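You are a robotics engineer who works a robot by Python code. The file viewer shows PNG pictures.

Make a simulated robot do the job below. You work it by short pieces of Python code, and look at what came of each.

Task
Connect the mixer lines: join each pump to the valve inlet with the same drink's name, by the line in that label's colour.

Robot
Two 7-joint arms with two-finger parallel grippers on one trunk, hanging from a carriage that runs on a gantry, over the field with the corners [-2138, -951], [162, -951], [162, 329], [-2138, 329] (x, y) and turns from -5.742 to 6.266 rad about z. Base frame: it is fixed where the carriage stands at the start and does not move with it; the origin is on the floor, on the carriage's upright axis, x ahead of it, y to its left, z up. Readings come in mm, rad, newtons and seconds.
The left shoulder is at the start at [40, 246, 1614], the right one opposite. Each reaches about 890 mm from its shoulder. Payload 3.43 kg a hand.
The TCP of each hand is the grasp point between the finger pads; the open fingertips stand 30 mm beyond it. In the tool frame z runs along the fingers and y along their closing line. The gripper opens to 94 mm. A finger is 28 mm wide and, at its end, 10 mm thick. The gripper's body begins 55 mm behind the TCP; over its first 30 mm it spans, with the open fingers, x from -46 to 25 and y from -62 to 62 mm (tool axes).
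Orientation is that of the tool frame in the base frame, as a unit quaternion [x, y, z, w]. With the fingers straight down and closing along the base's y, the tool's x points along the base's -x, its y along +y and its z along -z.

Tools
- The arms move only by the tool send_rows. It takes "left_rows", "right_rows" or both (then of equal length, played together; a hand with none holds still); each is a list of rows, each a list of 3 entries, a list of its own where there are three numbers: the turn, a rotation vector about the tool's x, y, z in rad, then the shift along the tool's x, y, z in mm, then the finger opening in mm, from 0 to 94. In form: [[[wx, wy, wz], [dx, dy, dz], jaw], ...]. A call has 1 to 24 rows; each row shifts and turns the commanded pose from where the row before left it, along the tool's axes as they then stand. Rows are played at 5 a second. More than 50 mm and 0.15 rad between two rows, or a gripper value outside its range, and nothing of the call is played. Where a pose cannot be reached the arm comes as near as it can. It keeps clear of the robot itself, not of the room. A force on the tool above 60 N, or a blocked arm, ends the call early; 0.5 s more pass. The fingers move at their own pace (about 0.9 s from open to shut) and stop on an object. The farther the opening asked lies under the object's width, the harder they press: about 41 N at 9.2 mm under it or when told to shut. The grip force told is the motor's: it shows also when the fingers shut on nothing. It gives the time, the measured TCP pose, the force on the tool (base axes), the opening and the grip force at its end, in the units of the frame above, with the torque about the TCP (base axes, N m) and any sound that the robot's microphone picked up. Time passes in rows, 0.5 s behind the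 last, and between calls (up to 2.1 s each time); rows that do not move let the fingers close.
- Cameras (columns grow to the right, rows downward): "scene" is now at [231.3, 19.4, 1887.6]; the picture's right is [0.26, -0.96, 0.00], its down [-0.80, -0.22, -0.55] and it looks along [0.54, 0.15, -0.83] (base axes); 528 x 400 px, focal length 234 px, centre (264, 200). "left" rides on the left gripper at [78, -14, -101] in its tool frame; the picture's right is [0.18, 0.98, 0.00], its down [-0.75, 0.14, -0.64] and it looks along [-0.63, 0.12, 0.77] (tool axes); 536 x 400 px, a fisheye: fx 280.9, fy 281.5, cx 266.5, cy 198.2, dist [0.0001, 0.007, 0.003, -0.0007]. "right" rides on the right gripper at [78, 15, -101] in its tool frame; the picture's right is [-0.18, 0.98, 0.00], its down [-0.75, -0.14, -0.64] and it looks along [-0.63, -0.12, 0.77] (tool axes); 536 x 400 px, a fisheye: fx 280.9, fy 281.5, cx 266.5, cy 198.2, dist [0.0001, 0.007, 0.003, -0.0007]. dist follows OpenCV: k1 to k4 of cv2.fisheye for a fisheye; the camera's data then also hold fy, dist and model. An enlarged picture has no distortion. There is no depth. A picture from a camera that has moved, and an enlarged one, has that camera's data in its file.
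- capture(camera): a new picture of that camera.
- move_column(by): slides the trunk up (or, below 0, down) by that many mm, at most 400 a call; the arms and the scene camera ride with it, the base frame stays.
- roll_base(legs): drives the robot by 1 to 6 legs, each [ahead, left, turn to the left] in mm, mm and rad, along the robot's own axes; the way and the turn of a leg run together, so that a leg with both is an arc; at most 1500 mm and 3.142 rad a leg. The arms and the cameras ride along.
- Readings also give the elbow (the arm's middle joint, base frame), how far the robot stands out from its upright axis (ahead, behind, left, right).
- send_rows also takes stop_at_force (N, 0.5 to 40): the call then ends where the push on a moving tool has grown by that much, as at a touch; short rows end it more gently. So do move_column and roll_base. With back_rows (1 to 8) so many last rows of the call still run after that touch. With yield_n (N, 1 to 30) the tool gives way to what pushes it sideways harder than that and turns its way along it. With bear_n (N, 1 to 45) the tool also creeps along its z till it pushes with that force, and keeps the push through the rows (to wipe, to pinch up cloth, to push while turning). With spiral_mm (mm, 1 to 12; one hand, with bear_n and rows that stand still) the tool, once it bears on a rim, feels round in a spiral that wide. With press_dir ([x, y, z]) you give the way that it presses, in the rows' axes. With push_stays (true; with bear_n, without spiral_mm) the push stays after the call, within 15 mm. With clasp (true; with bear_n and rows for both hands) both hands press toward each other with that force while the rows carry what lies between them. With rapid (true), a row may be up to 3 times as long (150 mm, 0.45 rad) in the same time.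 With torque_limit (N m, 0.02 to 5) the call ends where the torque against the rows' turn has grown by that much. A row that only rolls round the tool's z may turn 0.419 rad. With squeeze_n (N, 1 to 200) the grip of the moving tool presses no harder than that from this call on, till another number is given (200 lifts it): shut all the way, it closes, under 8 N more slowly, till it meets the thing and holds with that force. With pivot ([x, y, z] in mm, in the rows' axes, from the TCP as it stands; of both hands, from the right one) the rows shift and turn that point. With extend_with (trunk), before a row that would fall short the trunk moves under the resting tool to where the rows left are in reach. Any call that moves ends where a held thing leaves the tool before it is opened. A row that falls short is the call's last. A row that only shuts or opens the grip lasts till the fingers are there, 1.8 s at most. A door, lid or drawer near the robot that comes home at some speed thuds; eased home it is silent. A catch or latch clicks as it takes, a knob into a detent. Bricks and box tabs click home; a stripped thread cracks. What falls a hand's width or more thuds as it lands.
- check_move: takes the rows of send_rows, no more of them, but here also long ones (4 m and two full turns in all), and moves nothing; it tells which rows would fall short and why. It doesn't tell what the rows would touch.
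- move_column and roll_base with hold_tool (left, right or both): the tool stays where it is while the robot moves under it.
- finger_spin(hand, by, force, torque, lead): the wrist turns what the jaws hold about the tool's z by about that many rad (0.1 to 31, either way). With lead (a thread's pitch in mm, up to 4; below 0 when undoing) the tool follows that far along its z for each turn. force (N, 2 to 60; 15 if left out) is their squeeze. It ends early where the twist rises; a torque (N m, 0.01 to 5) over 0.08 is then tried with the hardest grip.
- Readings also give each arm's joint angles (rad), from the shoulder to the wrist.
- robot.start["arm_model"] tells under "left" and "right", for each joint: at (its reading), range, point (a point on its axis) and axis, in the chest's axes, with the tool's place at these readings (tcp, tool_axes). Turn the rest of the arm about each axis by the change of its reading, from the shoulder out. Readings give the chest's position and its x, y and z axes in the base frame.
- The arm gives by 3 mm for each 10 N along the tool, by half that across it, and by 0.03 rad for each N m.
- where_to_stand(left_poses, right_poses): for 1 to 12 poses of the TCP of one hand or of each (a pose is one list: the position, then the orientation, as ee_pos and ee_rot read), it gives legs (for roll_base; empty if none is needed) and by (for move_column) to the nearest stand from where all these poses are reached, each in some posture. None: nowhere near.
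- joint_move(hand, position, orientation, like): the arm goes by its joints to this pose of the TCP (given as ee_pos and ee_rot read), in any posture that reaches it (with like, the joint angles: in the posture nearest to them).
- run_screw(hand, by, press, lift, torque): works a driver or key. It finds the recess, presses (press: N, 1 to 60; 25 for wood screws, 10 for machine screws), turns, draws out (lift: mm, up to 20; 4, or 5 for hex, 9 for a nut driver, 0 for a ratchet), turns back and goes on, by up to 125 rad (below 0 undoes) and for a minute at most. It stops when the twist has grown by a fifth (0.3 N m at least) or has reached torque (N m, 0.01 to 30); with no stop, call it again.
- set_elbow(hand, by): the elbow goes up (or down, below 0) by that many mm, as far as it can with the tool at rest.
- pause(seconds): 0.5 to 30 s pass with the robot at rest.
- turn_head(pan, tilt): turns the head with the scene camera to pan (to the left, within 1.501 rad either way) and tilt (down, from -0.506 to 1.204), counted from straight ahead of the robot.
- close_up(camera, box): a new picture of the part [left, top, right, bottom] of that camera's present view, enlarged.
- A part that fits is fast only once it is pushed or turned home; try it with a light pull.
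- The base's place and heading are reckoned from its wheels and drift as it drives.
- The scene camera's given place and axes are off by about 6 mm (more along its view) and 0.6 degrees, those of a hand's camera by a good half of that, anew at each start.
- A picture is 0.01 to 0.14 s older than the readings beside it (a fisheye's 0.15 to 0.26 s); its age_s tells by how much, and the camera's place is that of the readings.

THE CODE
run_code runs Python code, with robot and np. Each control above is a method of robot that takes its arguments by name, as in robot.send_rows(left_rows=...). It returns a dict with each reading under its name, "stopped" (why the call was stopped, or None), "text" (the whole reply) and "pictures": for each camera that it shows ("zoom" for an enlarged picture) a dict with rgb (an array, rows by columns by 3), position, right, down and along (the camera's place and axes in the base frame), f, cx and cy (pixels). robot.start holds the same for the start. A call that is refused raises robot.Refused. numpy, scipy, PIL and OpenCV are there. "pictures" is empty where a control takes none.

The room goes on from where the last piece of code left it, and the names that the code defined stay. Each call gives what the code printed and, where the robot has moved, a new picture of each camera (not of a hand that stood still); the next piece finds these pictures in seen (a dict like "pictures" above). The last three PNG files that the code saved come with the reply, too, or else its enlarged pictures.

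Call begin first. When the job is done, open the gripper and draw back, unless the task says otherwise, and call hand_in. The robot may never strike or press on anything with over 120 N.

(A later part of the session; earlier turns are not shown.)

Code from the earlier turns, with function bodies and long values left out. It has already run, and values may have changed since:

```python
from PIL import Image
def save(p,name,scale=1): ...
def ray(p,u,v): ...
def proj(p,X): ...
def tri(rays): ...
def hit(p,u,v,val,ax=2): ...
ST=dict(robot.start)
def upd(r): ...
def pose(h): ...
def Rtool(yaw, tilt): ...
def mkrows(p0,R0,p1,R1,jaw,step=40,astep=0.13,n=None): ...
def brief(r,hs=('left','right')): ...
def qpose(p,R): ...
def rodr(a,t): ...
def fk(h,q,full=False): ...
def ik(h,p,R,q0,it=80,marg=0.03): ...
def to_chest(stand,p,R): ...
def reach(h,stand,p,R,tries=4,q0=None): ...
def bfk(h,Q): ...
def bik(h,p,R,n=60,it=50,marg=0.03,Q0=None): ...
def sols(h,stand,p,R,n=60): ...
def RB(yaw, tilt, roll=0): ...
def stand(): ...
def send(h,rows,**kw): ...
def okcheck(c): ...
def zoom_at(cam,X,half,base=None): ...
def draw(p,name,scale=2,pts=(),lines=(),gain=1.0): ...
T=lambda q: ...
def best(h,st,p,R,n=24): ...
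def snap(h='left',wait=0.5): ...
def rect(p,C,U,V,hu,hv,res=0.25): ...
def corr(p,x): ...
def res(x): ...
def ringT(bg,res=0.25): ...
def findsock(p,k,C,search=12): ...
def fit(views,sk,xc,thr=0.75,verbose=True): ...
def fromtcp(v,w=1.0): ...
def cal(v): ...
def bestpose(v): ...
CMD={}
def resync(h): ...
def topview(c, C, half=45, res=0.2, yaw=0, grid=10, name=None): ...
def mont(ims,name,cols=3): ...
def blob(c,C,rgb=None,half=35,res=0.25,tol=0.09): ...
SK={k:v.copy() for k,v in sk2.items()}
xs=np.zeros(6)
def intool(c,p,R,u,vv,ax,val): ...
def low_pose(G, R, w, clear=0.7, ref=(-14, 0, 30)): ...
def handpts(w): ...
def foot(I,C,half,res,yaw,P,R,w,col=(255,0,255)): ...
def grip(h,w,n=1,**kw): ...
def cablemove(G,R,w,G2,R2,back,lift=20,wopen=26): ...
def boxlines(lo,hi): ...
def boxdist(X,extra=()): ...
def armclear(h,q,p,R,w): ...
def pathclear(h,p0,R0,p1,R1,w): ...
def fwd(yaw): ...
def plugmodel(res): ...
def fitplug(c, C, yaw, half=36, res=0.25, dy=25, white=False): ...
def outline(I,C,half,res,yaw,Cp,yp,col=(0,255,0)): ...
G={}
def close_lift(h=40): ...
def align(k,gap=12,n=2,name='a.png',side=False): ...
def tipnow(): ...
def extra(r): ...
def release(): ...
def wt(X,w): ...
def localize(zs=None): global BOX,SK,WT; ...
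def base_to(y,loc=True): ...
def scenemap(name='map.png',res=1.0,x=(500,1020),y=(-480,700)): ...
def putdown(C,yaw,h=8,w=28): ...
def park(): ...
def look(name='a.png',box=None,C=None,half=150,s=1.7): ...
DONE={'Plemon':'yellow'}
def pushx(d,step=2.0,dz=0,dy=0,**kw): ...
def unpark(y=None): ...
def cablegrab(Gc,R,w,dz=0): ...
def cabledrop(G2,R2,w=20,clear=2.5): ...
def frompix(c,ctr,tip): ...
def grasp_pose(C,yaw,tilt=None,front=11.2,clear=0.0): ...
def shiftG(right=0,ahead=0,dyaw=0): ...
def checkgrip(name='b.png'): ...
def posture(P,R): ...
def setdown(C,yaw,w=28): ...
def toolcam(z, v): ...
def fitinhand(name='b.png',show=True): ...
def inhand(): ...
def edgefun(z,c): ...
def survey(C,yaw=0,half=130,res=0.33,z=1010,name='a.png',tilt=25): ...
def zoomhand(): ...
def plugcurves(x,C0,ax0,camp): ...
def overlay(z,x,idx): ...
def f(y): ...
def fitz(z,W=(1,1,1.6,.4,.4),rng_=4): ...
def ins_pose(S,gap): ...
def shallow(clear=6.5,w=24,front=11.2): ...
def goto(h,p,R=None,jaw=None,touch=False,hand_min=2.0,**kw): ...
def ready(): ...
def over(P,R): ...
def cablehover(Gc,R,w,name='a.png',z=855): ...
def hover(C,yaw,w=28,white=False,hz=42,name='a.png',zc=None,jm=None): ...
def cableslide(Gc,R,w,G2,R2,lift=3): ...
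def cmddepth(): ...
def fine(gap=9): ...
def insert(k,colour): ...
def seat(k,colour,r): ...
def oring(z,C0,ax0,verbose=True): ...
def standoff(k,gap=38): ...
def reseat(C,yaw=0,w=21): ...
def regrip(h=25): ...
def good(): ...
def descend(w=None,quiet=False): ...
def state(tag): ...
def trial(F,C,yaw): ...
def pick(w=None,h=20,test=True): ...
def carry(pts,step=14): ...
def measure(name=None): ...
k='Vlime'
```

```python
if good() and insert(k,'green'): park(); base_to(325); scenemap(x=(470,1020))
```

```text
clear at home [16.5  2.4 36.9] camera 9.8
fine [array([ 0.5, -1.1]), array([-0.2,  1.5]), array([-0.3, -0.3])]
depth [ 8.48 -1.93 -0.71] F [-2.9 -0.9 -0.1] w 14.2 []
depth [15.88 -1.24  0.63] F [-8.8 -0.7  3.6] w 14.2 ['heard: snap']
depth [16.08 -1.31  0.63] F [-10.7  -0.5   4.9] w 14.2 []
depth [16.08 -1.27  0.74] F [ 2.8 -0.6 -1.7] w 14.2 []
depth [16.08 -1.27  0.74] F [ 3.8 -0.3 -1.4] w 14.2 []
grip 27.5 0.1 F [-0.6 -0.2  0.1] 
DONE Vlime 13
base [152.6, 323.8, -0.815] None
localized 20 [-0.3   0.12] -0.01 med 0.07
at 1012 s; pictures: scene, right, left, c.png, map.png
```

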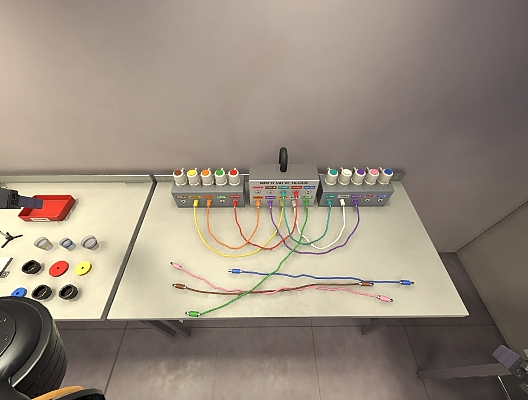

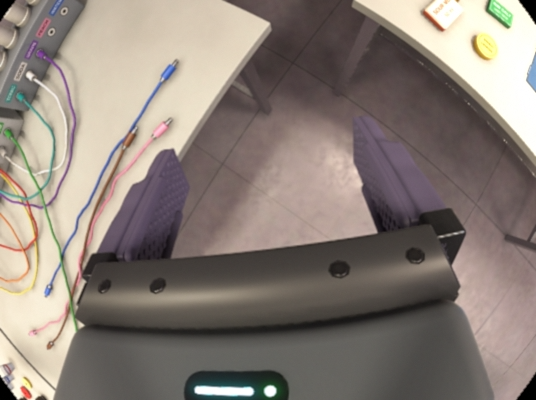

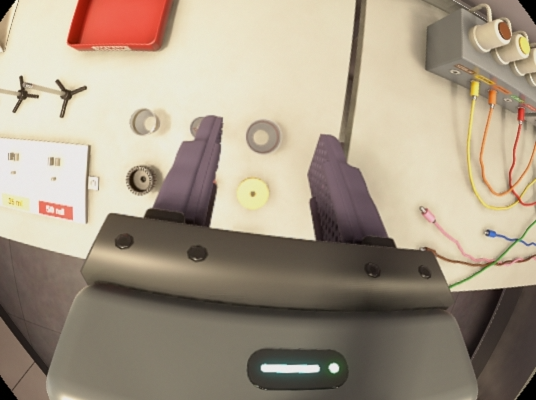

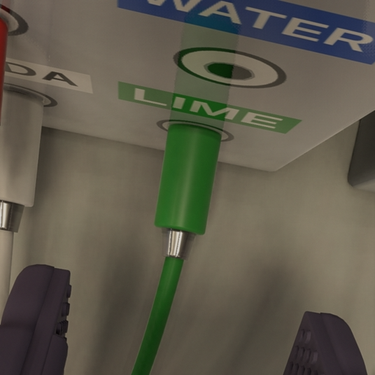

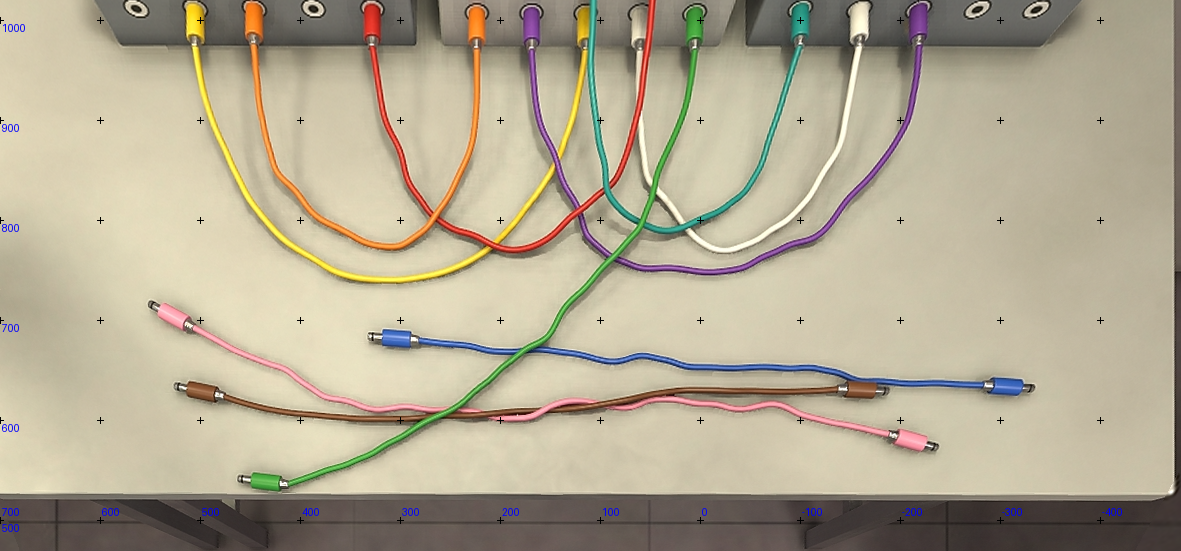

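```python
TILT=12; TMIN=9
P,R=grasp_pose([537,433],85)
for st in (stand(),(60,325,-0.8,1425),(159,325,-0.8,1500)):
    for dz in (0,80):
        Q,m,El=sols('left',st,P+[0,0,dz],R,n=80); c=[(round(mm,2),q) for q,mm in zip(Q,m) if q[0]>0.2 and q[2]<0 and q[1]<1.5]; print(st,dz,c[:1])
```

```text
(155.6, 325.3, -0.815, 1419.5) 0 [(np.float64(0.43), array([ 0.96,  1.12, -1.96,  2.07, -1.04, -0.65,  1.62]))]
(155.6, 325.3, -0.815, 1419.5) 80 [(np.float64(0.21), array([ 1.29,  1.19, -2.13,  2.31, -1.21, -0.56,  1.82]))]
(60, 325, -0.8, 1425) 0 [(np.float64(0.49), array([ 1.13,  1.15, -2.04,  1.86, -0.97, -0.44,  1.39]))]
(60, 325, -0.8, 1425) 80 [(np.float64(0.24), array([ 1.22,  1.29, -1.91,  2.07, -1.22, -0.42,  1.48]))]
(159, 325, -0.8, 1500) 0 [(np.float64(0.59), array([ 0.82,  0.97, -1.97,  1.8 , -0.83, -0.63,  1.46]))]
(159, 325, -0.8, 1500) 80 [(np.float64(0.37), array([ 0.84,  1.12, -1.8 ,  2.06, -1.1 , -0.67,  1.6 ]))]
at 1012 s; pictures: none, as the robot has not moved
```

```python
hover([537,433],85,w=26)
```

```text
posture [1.316, 1.241, -1.491, 1.717, -1.361, -0.307, -0.305]
plug [537.56 432.55 858.8 ] 83.2 score 6.73 [1.004, 1.145, -1.888, 2.175, -1.197, -0.618, 1.73]
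at 1020 s; pictures: scene, left, a.png
```

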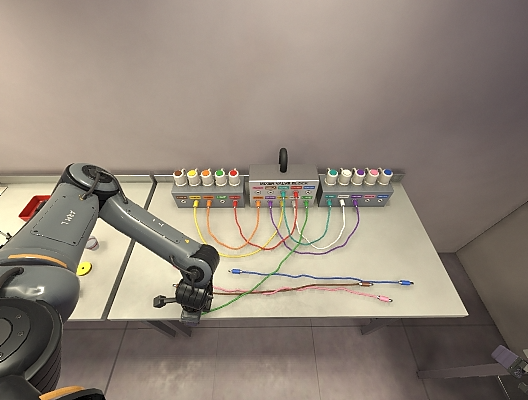

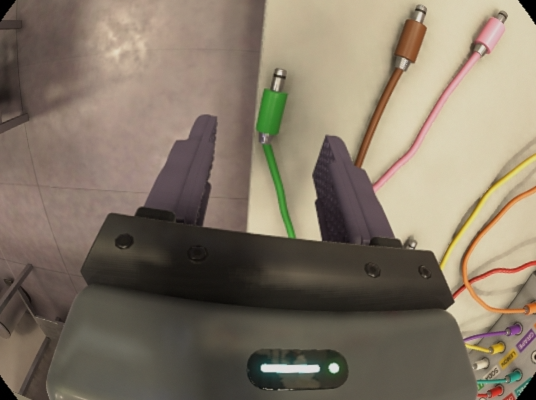

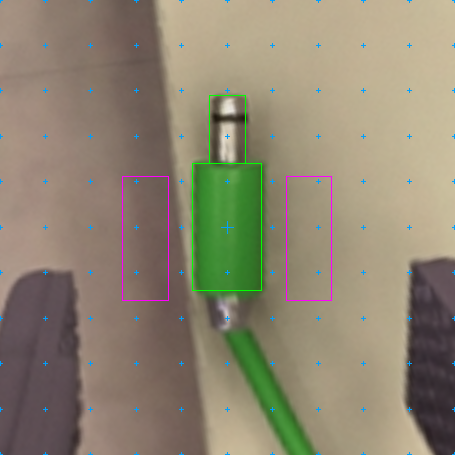

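```python
shiftG(1.2); pick(26,h=8,test=False); k='Plime'
carry([([565,425,897],83),([568,425,900],70),([565,425,897],85)])
carry([([620,425,945],75),([720,410,965],55),([820,385,965],25),([875,378,945],5)])
standoff(k,gap=35); look('b.png',C=[760,200,900],s=1.3,half=160); print(ST['left_joint angles'])
```

```text
at grasp: err [ 0.51  0.41 -0.36] F [-0.1 -0.4  0.1]
grip 14.4 40.6 F [ 0.5  0.5 -0.8] 
   carry w 14.4 g 41 pitch 0.3 along 0.6 side 0.31
   carry w 14.4 g 41 pitch 0.3 along 0.6 side 0.25
   carry w 14.4 g 41 pitch 0.3 along 0.6 side 0.26
   carry w 14.4 g 41 pitch 0.3 along 0.6 side 0.28
   carry w 14.4 g 41 pitch 2.2 along 1.5 side 0.09
   carry w 14.4 g 41 pitch 2.2 along 1.5 side 0.02
   carry w 14.4 g 41 pitch 2.2 along 1.4 side -0.01
ring: pitch 2.2 along 1.4 side -0.0 width 8.0 thick 1.99 resid 0.006
socket not seen (array([291.99,  19.59]), 0.6512245535850525, array([977.4 , 376.67, 895.32]))
ring: pitch 2.2 along 1.4 side -0.0 width 8.0 thick 1.99 resid 0.007
tilt 9.8
[1.22, 1.079, -1.861, 1.14, -0.85, -0.051, -0.644]
at 1038 s; pictures: scene, left, c.png, b.png
```

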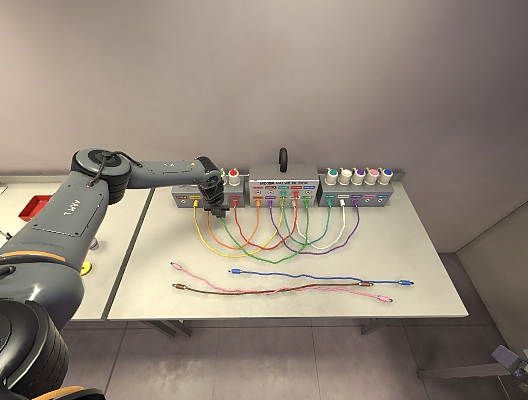

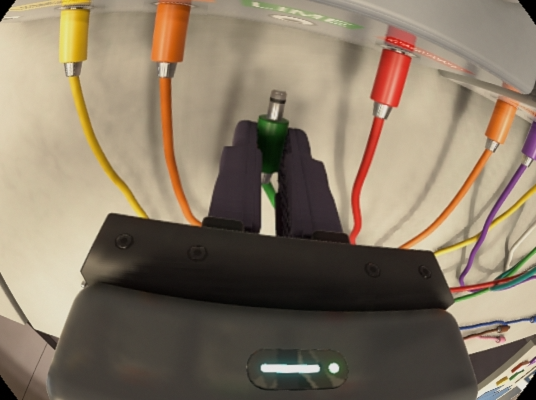

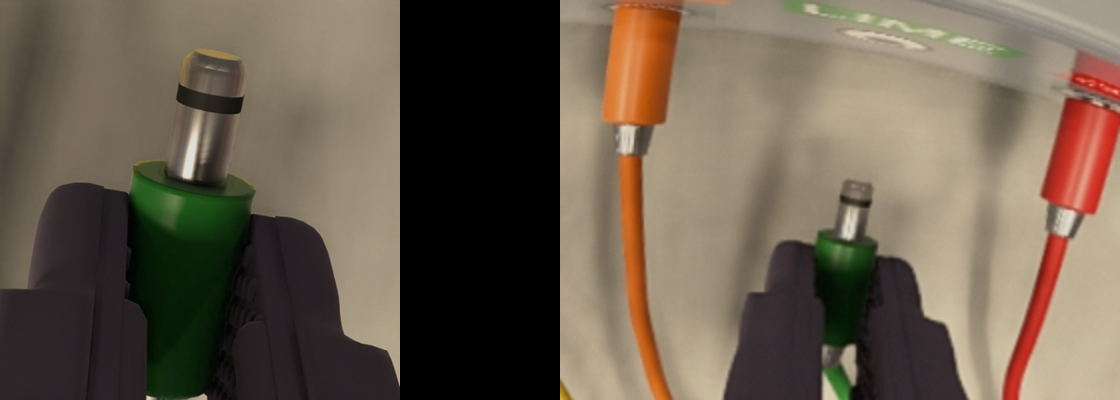

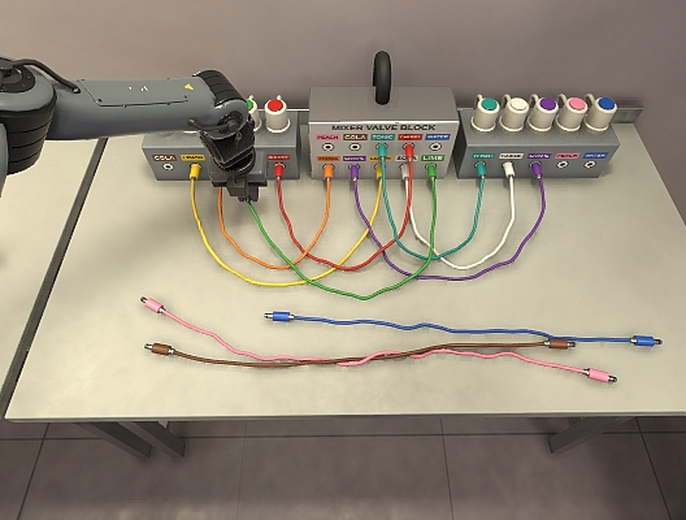

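```python
def standoff(k,gap=38):
    measure()
    P,R=ins_pose(SK[k],gap); goto('left',P+[0,0,14],R,step=15,quiet=True) if False else None
    goto('left',P,R,step=15,quiet=True)
    v=snap(); c=cal(v); f=findsock(c,k,SK[k],search=8)
    if f and f[1]>0.7 and np.abs((hit(c,*f[0],SK[k][2])-SK[k])[:2]).max()<2.5:
        X=hit(c,*f[0],SK[k][2]); print('socket seen: dx,dy',(X-SK[k])[:2],'score',round(f[1],2)); G['S']=SK[k]+0.7*(X-SK[k])
    else: print('socket not clear',None if f is None else (round(f[1],2),(hit(c,*f[0],SK[k][2])-SK[k])[:2])); G['S']=SK[k].copy()
    measure(); print('tilt',round(G['tilt'],1))
    mont([G['ov'].resize((400,400)),Image.fromarray(v['rgb'][:200,130:410]).resize((560,400))],'c.png')
reseat([905,378]); regrip(); standoff(k,gap=37)
```

```text
down to [0.43 0.4  3.14]
grip 20.3 0.1 F [0.3 0.4 0.5] 
plug [902.6  379.12 858.8 ] 5.36 3.111733913421631 hand err [-0.01  0.72 -0.44]
grip 14.3 41.4 F [ 0.5  0.6 -0.1] 
ring: pitch 0.2 along 2.6 side -0.4 width 9.1 thick 2.01 resid 0.007
ring: pitch -0.1 along 2.6 side 0.1 width 8.1 thick 2.01 resid 0.006
socket seen: dx,dy [-0.31  0.06] score 0.82
ring: pitch -0.2 along 2.6 side 0.1 width 8.1 thick 2.01 resid 0.007
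tilt 12.0
at 1047 s; pictures: scene, a.png, b.png, c.png
```

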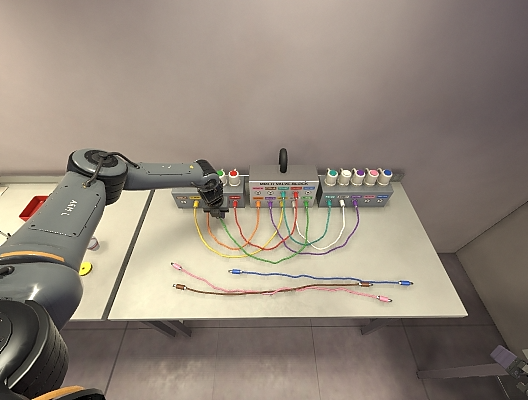

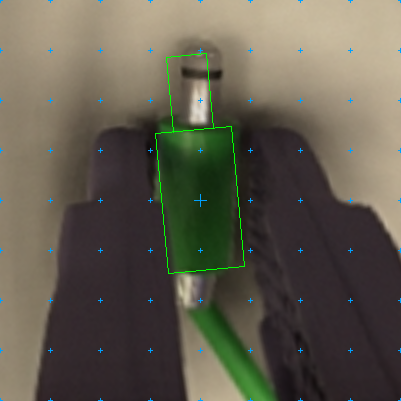

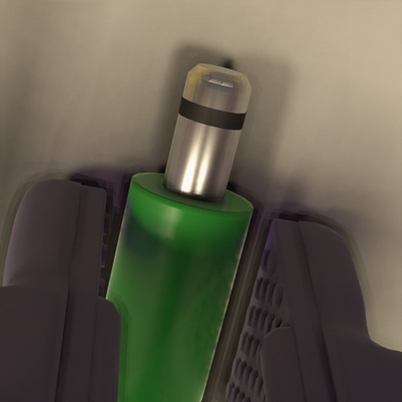

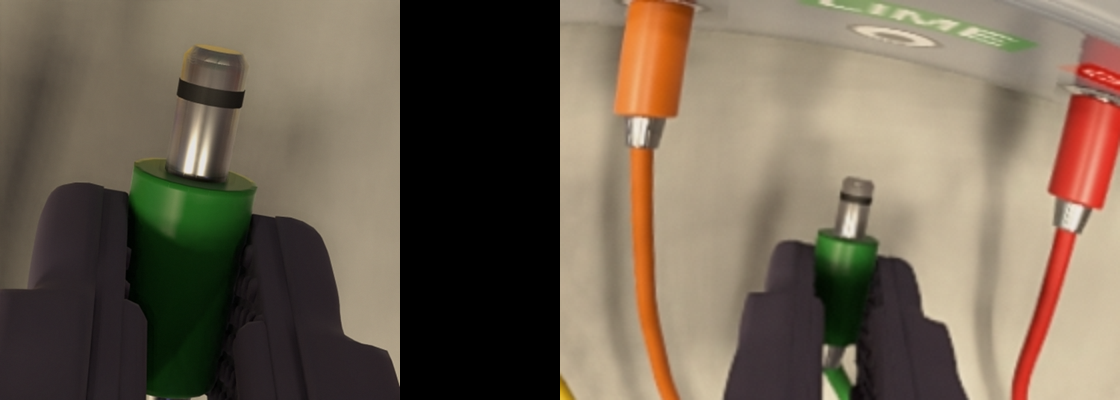

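```python
if good() and insert(k,'green'): park(); base_to(180); scenemap()
b=robot.capture(camera='scene')['pictures']['scene']; z=corr(zoom_at('scene',[615,140,855],60,b),xs)
Image.fromarray(rect(z,[615,140,856],[0,-1,0],[-1,0,0],190,40,0.33)).save('a.png')
```

```text
clear at home [38.2  3.9 40.7] camera 15.5
fine [array([-0.4,  0.5])]
depth [ 8.76  1.16 -0.48] F [-3.3  0.  -0.7] w 14.3 []
depth [14.32 -1.01  0.08] F [-9.5 -0.1  2.4] w 14.3 []
depth [14.92  0.52  0.48] F [-9.3  0.4  2.4] w 14.3 ['heard: snap']
depth [16.02  0.42  0.88] F [-13.6   0.4   6.7] w 14.3 []
depth [16.06  0.46  0.97] F [ 3.2  0.3 -2. ] w 14.3 []
depth [16.06  0.46  0.97] F [-1.   0.   0.5] w 14.3 []
grip 26.3 0.1 F [ 1.1 -0.5  1.1] 
DONE Plime 14
base [159.4, 184.5, -0.812] None
localized 19 [-0.14  0.03] -0.02 med 0.04
at 1066 s; pictures: scene, right, left, c.png, map.png, a.png
```

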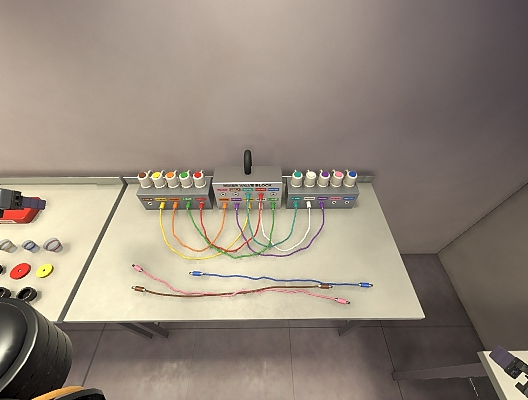

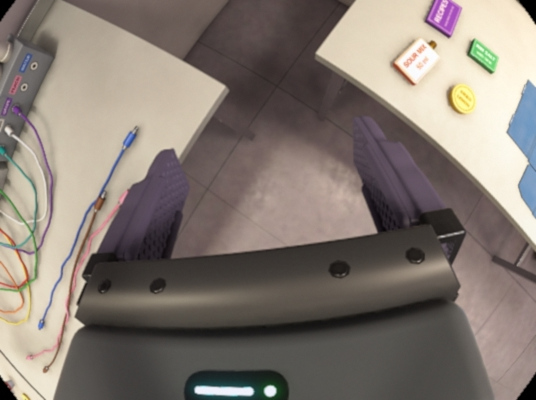

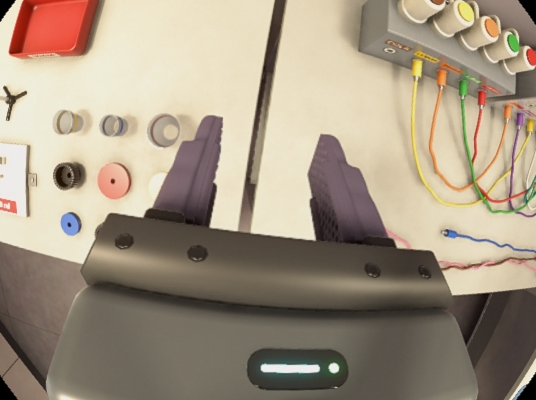

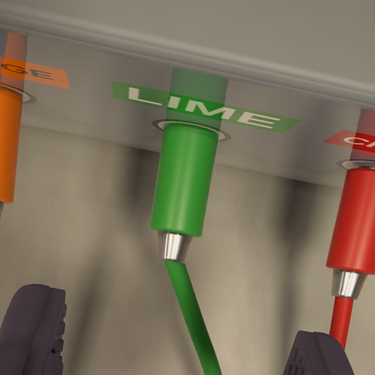

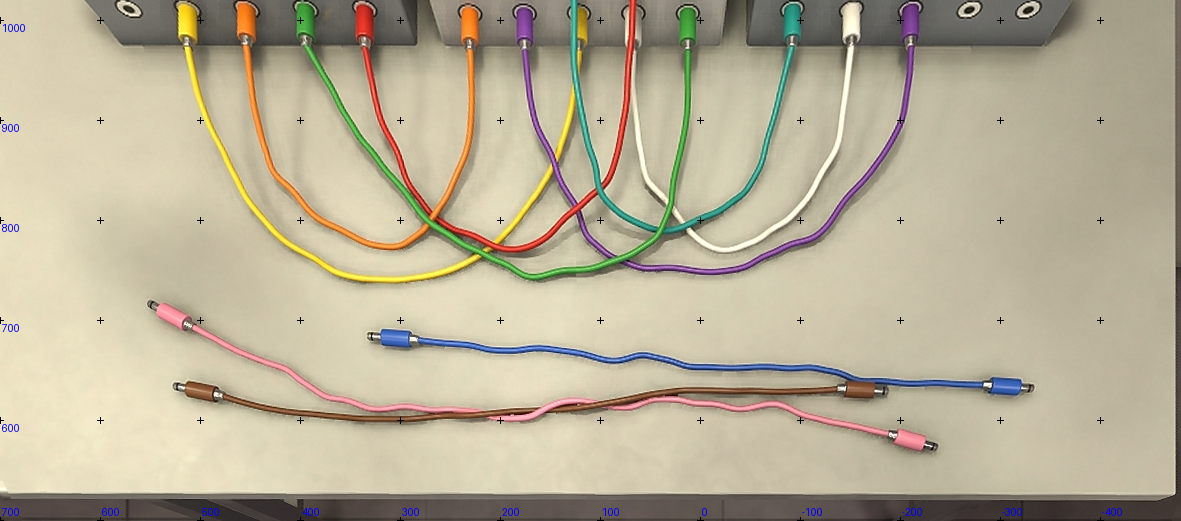

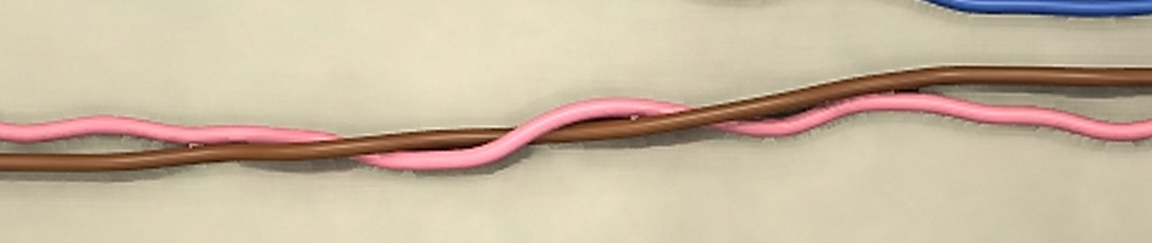

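```python
TILT=10; TMIN=8
hover([682,304],85,w=28)
pick(28); k='Vwater'
carry([([700,260,950],82),([740,170,1000],65),([800,70,1020],35)])
look('b.png',C=[740,0,900],s=1.3,half=160); print(ST['left_joint angles'])
```

```text
posture [1.276, 1.234, -1.456, 1.698, -1.363, -0.281, -0.319]
plug [681.41 303.17 858.8 ] 85.6 score 6.91 [0.892, 1.295, -1.609, 1.852, -1.107, -0.414, 1.23]
at grasp: err [-0.7  -0.62 -0.28] F [ 0.3 -0.1  0.5]
grip 14.5 40.5 F [ 0.  -0.6 -0.7] 
   shut w 14.5 g 41 pitch 0.2 along -0.3 side 0.41
   tested w 14.5 g 41 pitch 0.3 along -0.3 side 0.38
   carry w 14.4 g 41 pitch 0.2 along -0.3 side 0.31
   carry w 14.4 g 41 pitch 0.4 along -0.2 side 0.30
   carry w 14.4 g 41 pitch 0.4 along -0.3 side 0.20
[1.445, 0.838, -1.826, 1.422, -1.29, -0.19, 0.445]
at 1089 s; pictures: scene, left, a.png, b.png
```

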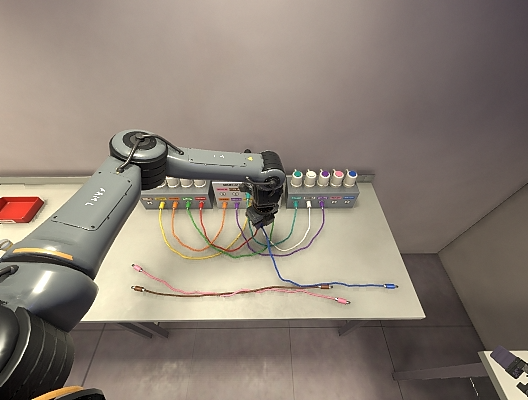

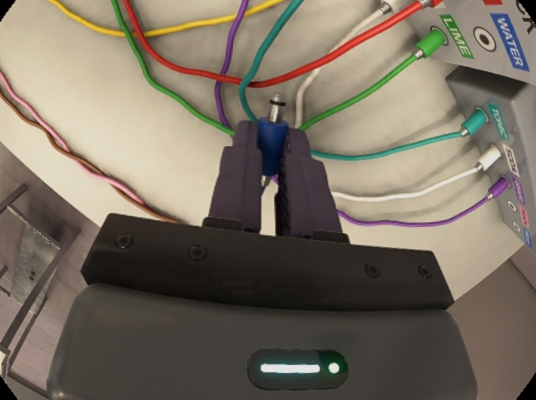

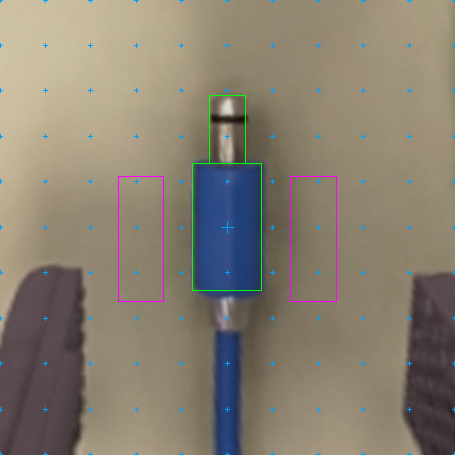

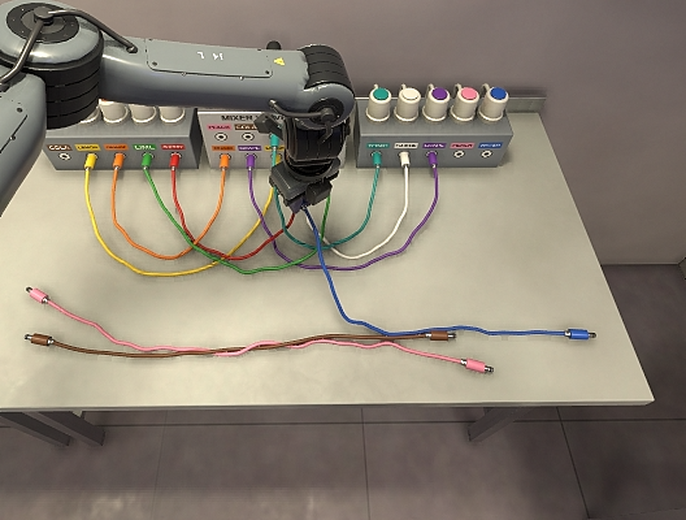

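```python
def base_hold(y):
    s=stand(); th=ST['robot x, y, heading'][2]; d=rodr([0,0,1],th).T@np.array([158-s[0],y-s[1],0])
    r=upd(robot.roll_base(legs=[[float(d[0]),float(d[1]),0.]],hold_tool='left')); print('base',r['robot x, y, heading'],r['stopped'],r['left_joint angles'],r['left_ee_pos'])
    upd(robot.pause(seconds=0.5)); resync('left'); resync('right'); localize()
carry([([850,20,1010],10)])
base_hold(-30); state('after drive')
carry([([885,14,992],0)])
standoff(k,gap=38); look('b.png',C=[740,0,900],s=1.3,half=160); print(ST['left_joint angles'])
```

```text
carry w 14.4 g 41 pitch 0.2 along -0.3 side 0.06
base [158.1, -30.3, -0.815] None [1.468, 1.267, -1.936, 1.564, -1.059, -0.194, -0.297] [849.2, 22.7, 1008.9]
localized 15 [ 0.12 -0.28] -0.01 med 0.09
   after drive w 14.4 g 40 pitch 0.2 along -0.3 side 0.16
   carry w 14.4 g 41 pitch 0.1 along -0.3 side 0.14
ring: pitch 0.1 along -0.3 side 0.1 width 7.9 thick 1.98 resid 0.008
socket not clear None
ring: pitch 0.2 along -0.3 side 0.1 width 7.9 thick 1.98 resid 0.009
tilt 9.9
[1.407, 1.145, -1.957, 1.285, -0.942, -0.07, -0.578]
at 1099 s; pictures: scene, right, left, c.png, b.png
```

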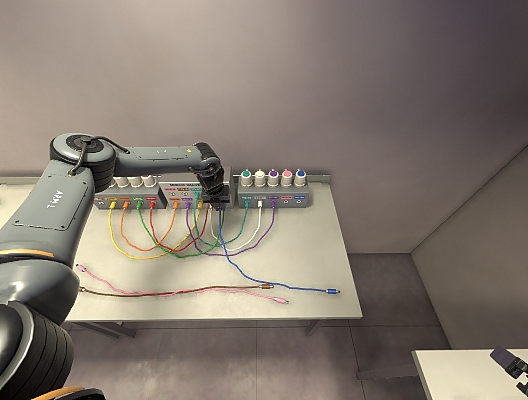

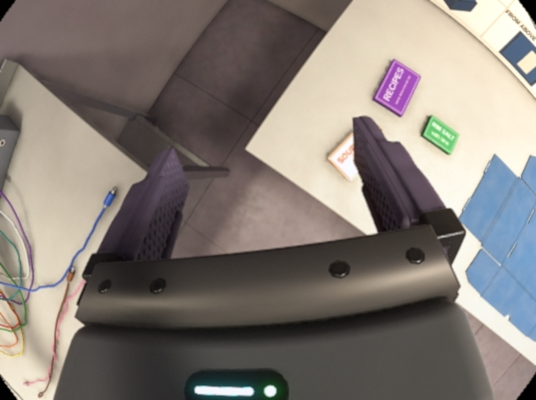

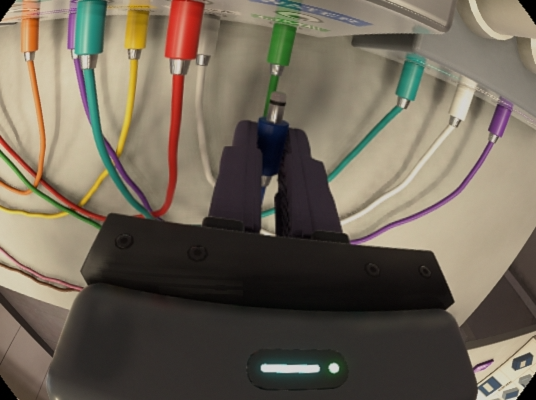

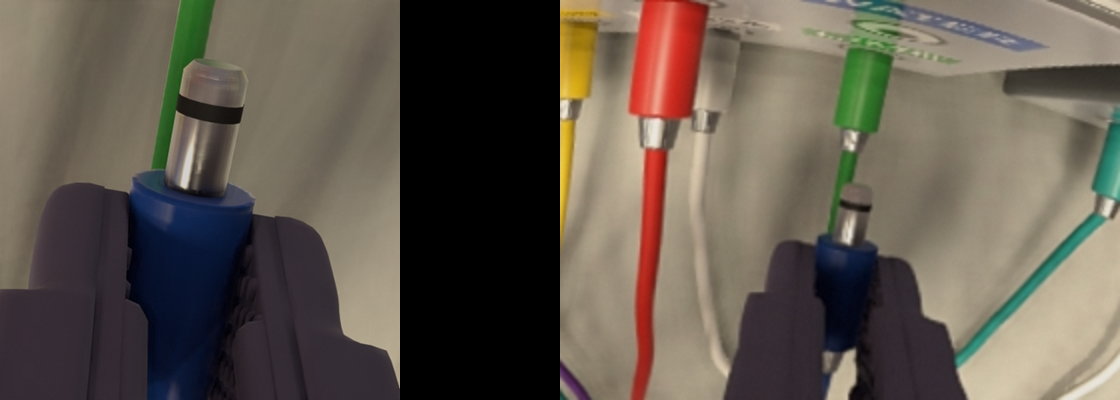

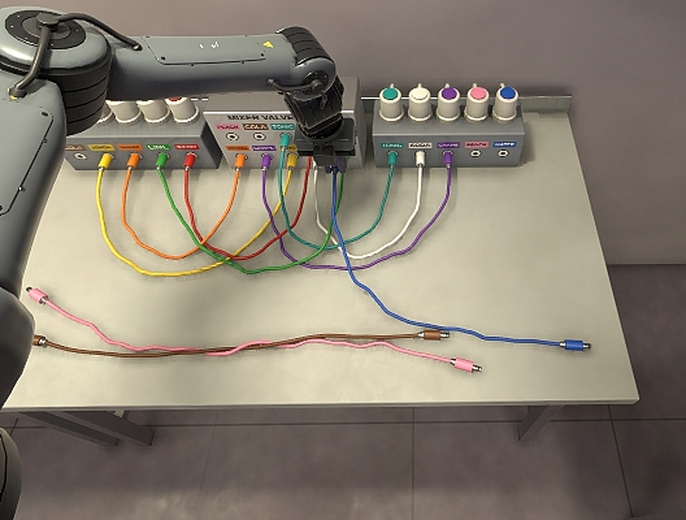

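```python
if good() and insert(k,'blue'): park(); base_to(-300); scenemap(x=(470,1020))
```

```text
clear at home [50.5  3.4 98.8] camera 50.4
fine [array([-0.9, -1.2]), array([0.3, 0.4])]
depth [ 6.54 -0.69  1.41] F [-4.   0.4  3.1] w 14.4 []
depth [14.64 -0.86  0.61] F [-8.9  0.7  5.5] w 14.4 ['heard: snap']
depth [16.04 -0.56 -0.54] F [-9.6  0.2  4.4] w 14.4 []
depth [15.92 -0.65 -0.24] F [ 7.1  1.2 -6.1] w 14.4 []
depth [15.92 -0.6  -0.29] F [ 3.2 -0.2 -3.6] w 14.4 []
grip 27.2 0.1 F [-0.6 -0.1  0.3] 
DONE Vwater 15
base [152.9, -301.3, -0.81] None
localized 18 [ 0.42 -0.62] -0.01 med 0.13
at 1120 s; pictures: scene, right, left, c.png, map.png
```

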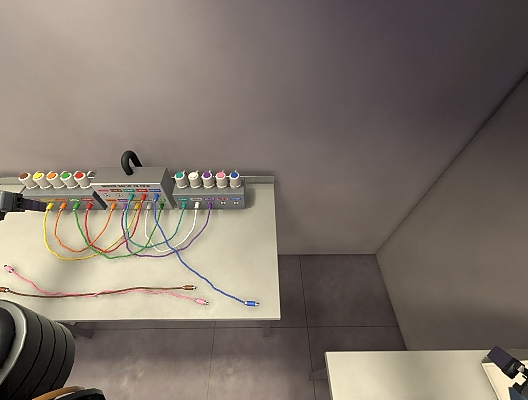

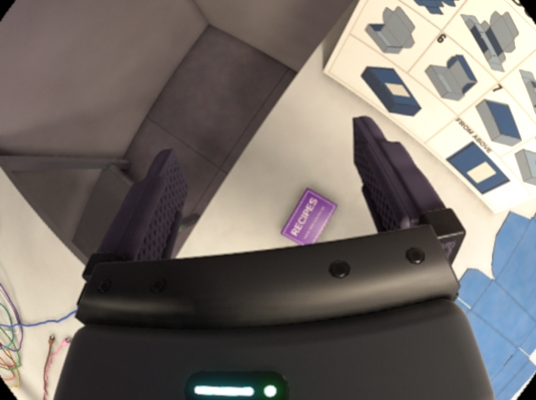

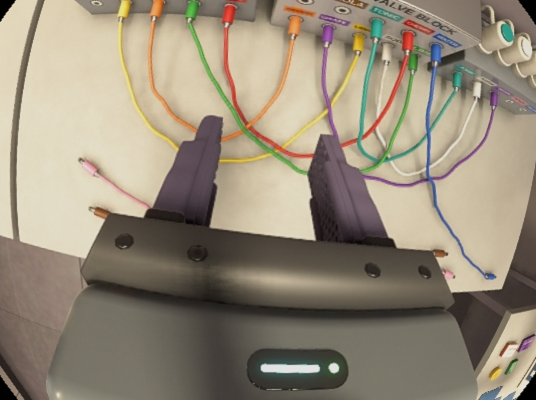

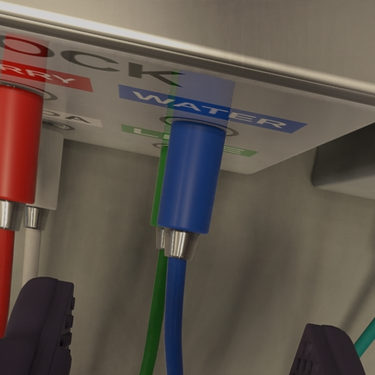

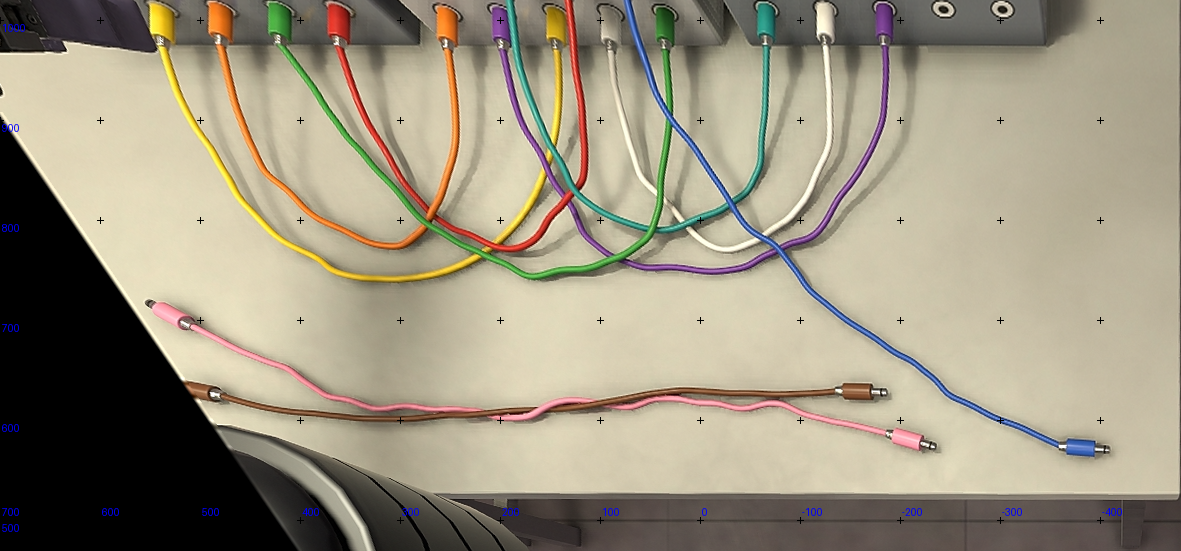

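```python
TILT=11; TMIN=8
hover([572,-380],-93,w=28)
pick(28); k='Pwater'
carry([([640,-375,915],-75),([760,-350,925],-40),([870,-312,935],-8)])
standoff(k,gap=37); look('b.png',C=[780,-150,900],s=1.3,half=140); print(ST['left_joint angles'])
```

```text
posture [1.377, 1.232, -1.606, 1.702, -1.307, -0.279, -0.312]
plug [ 570.93 -381.23  858.8 ] -94.4 score 5.64 [1.035, 1.094, -1.815, 2.026, -0.761, -0.503, -1.691]
at grasp: err [0.49 0.06 0.56] F [-0.6  0.   0.6]
grip 14.4 40.8 F [-0.7  0.4  0.1] 
   shut w 14.4 g 41 pitch 1.1 along -0.4 side 0.22
   tested w 14.4 g 41 pitch 1.0 along -0.4 side 0.23
   carry w 14.4 g 41 pitch 0.8 along -0.4 side 0.24
   carry w 14.4 g 41 pitch 0.8 along -0.4 side 0.24
   carry w 14.4 g 41 pitch 0.9 along -0.4 side 0.36
ring: pitch 0.9 along -0.4 side 0.4 width 8.0 thick 1.99 resid 0.008
socket seen: dx,dy [0.94 0.09] score 0.71
ring: pitch 1.0 along -0.4 side 0.4 width 8.0 thick 1.99 resid 0.009
tilt 9.7
[1.107, 0.951, -1.609, 1.023, -0.969, -0.152, -0.698]
at 1145 s; pictures: scene, left, a.png, c.png, b.png
```

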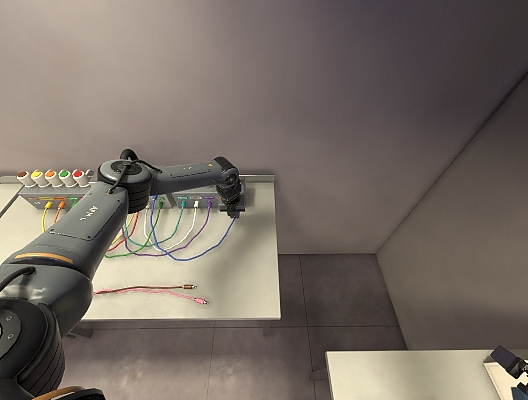

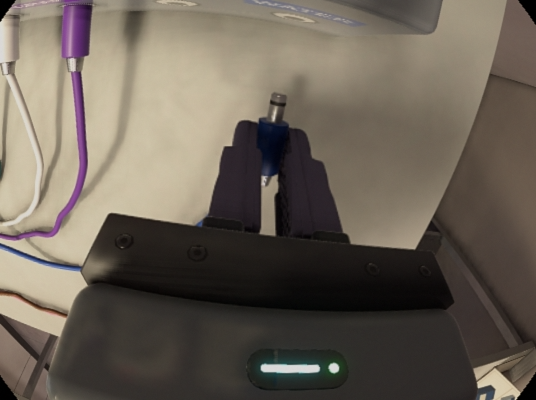

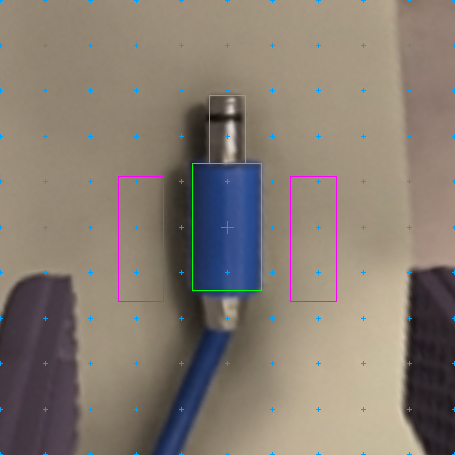

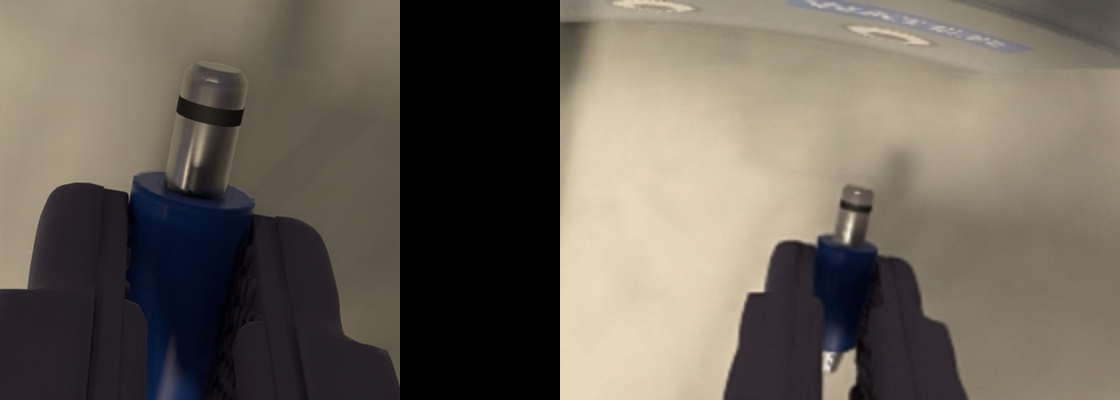

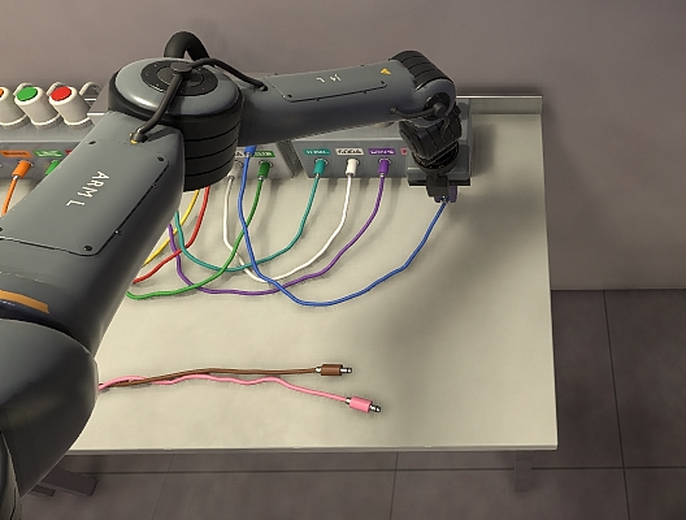

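```python
if good() and insert(k,'blue'): park(); base_to(325); scenemap(x=(470,1020))
```

```text
clear at home [31.   1.8 41.4] camera 13.1
fine [array([-0.5, -1.7]), array([-0.6,  0.1])]
depth [ 7.99 -0.48  1.24] F [-0.9 -0.7  0.2] w 14.4 ['stopped in row 9 (left hand): the force on the tool changed ']
depth [14.84  0.07  0.72] F [-5.4 -0.1  2. ] w 14.4 ['heard: snap', 'stopped in row 12 (left hand): the force on the tool changed']
depth [14.79  0.    0.65] F [-9.3 -0.6  7.4] w 14.4 []
depth [14.74  0.05  0.72] F [ 4.3 -2.7 -0.3] w 14.4 []
depth [14.88  0.06  0.79] F [ 1.9 -2.1  1.5] w 14.4 []
grip 26.3 0.1 F [ 0.1 -0.7 -0.7] 
DONE Pwater 16
base [150.5, 314.7, -0.805] None
localized 19 [-0.26  0.24] -0.01 med 0.09
at 1169 s; pictures: scene, right, left, c.png, map.png
```

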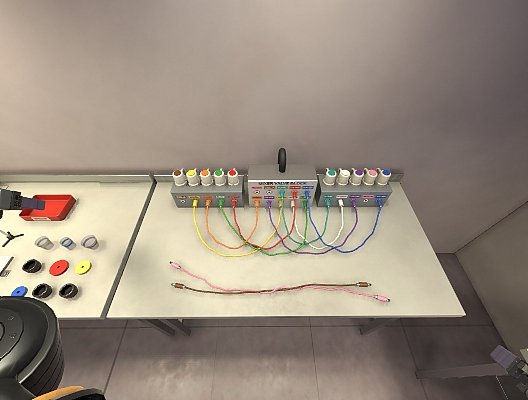

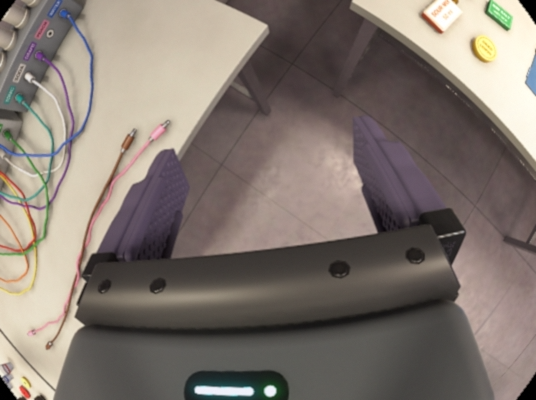

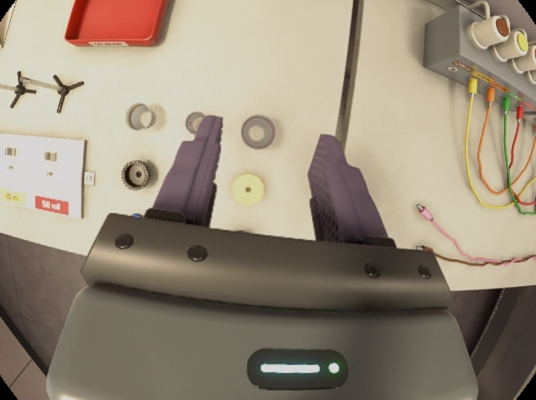

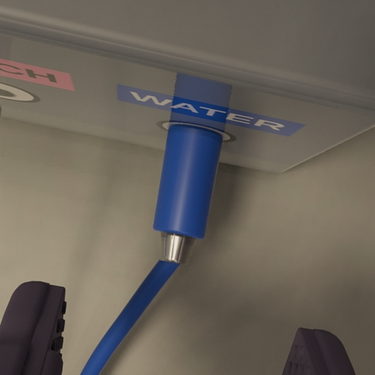

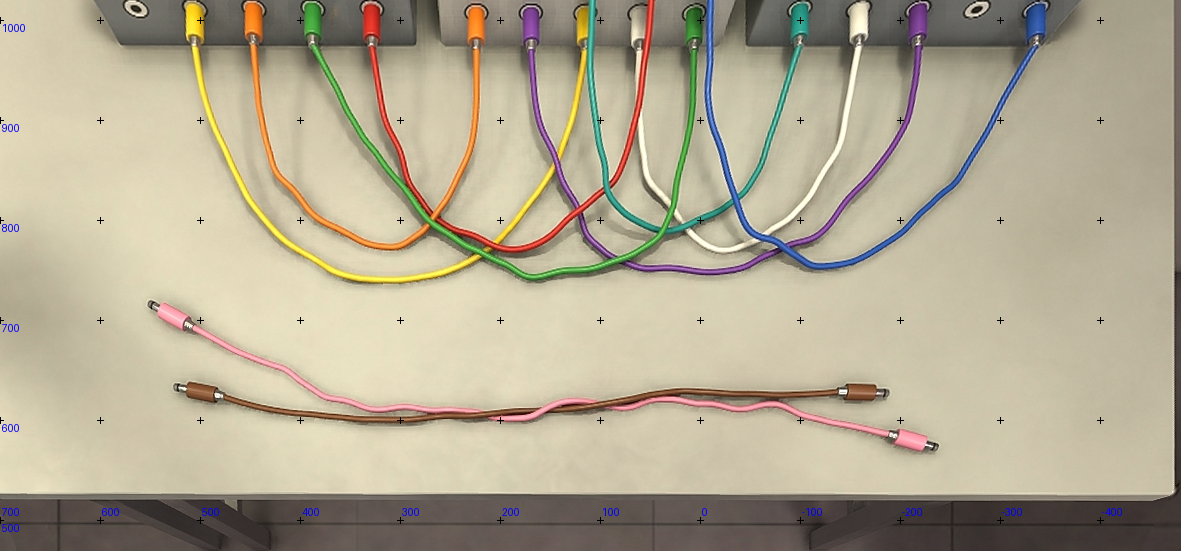

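```python
scenemap()
print(DONE); print({k:np.round(v,1) for k,v in SK.items()})
```

```text
{'Plemon': 'yellow', 'Vgrape': 'purple', 'Vlemon': 'yellow', 'Vsoda': 'white', 'Vcherry': 'red', 'Pcherry': 'red', 'Psoda': 'white', 'Pgrape': 'purple', 'Vorange': 'orange', 'Porange': 'orange', 'Vtonic': 'teal', 'Ptonic': 'teal', 'Vlime': 'green', 'Plime': 'green', 'Vwater': 'blue', 'Pwater': 'blue'}
{'Pcherry': array([977.3, 321.6, 900.5]), 'Pcola': array([977.4, 545.5, 900.9]), 'Pgrape': array([ 976.9, -195.8,  900.3]), 'Plemon': array([977.4, 489.7, 900.8]), 'Plime': array([977.4, 377.7, 900.4]), 'Porange': array([977.5, 433.7, 900.4]), 'Psoda': array([ 976.9, -139.8,  900.3]), 'Ptonic': array([976.9, -83.8, 900.3]), 'Vcherry': array([976.7,  67.1, 958.6]), 'Vcola': array([976.9, 170.9, 958.5]), 'Vgrape': array([977. , 171. , 895.6]), 'Vlemon': array([976.8, 119.1, 895.7]), 'Vlime': array([976.9,  15.4, 895.6]), 'Vorange': array([977.1, 222.8, 895.5]), 'Vpeach': array([977. , 222.9, 958.3]), 'Vsoda': array([976.7,  67.4, 896. ]), 'Vtonic': array([976.8, 119. , 958.5]), 'Vwater': array([976.4,  15.3, 958.7]), 'Ppeach': array([ 976.9, -251.8,  900.3]), 'Pwater': array([ 976.9, -307.8,  900.3])}
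at 1169 s; pictures: map.png
```

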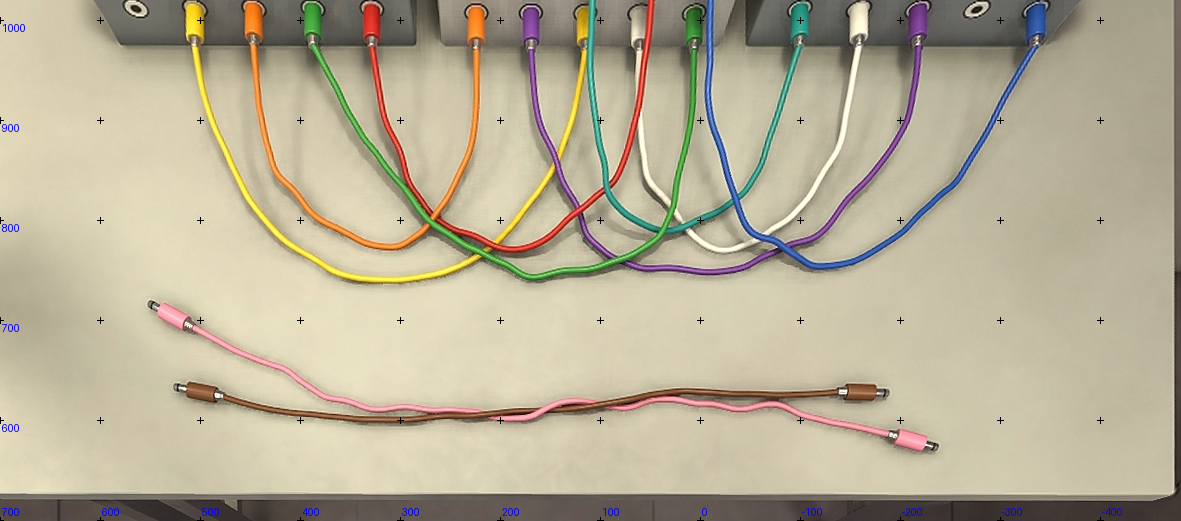

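```python
print(ST.get('base_pos'), ST.get('base_yaw'))
hover([628,498],80,w=28)
```

```text
None None
posture [1.452, 1.23, -1.681, 1.696, -1.295, -0.253, -0.312]
plug [627.11 496.41 858.8 ] 79.0 score 5.76 [0.967, 1.429, -1.833, 2.028, -0.984, -0.501, 1.161]
at 1176 s; pictures: scene, left, a.png
```

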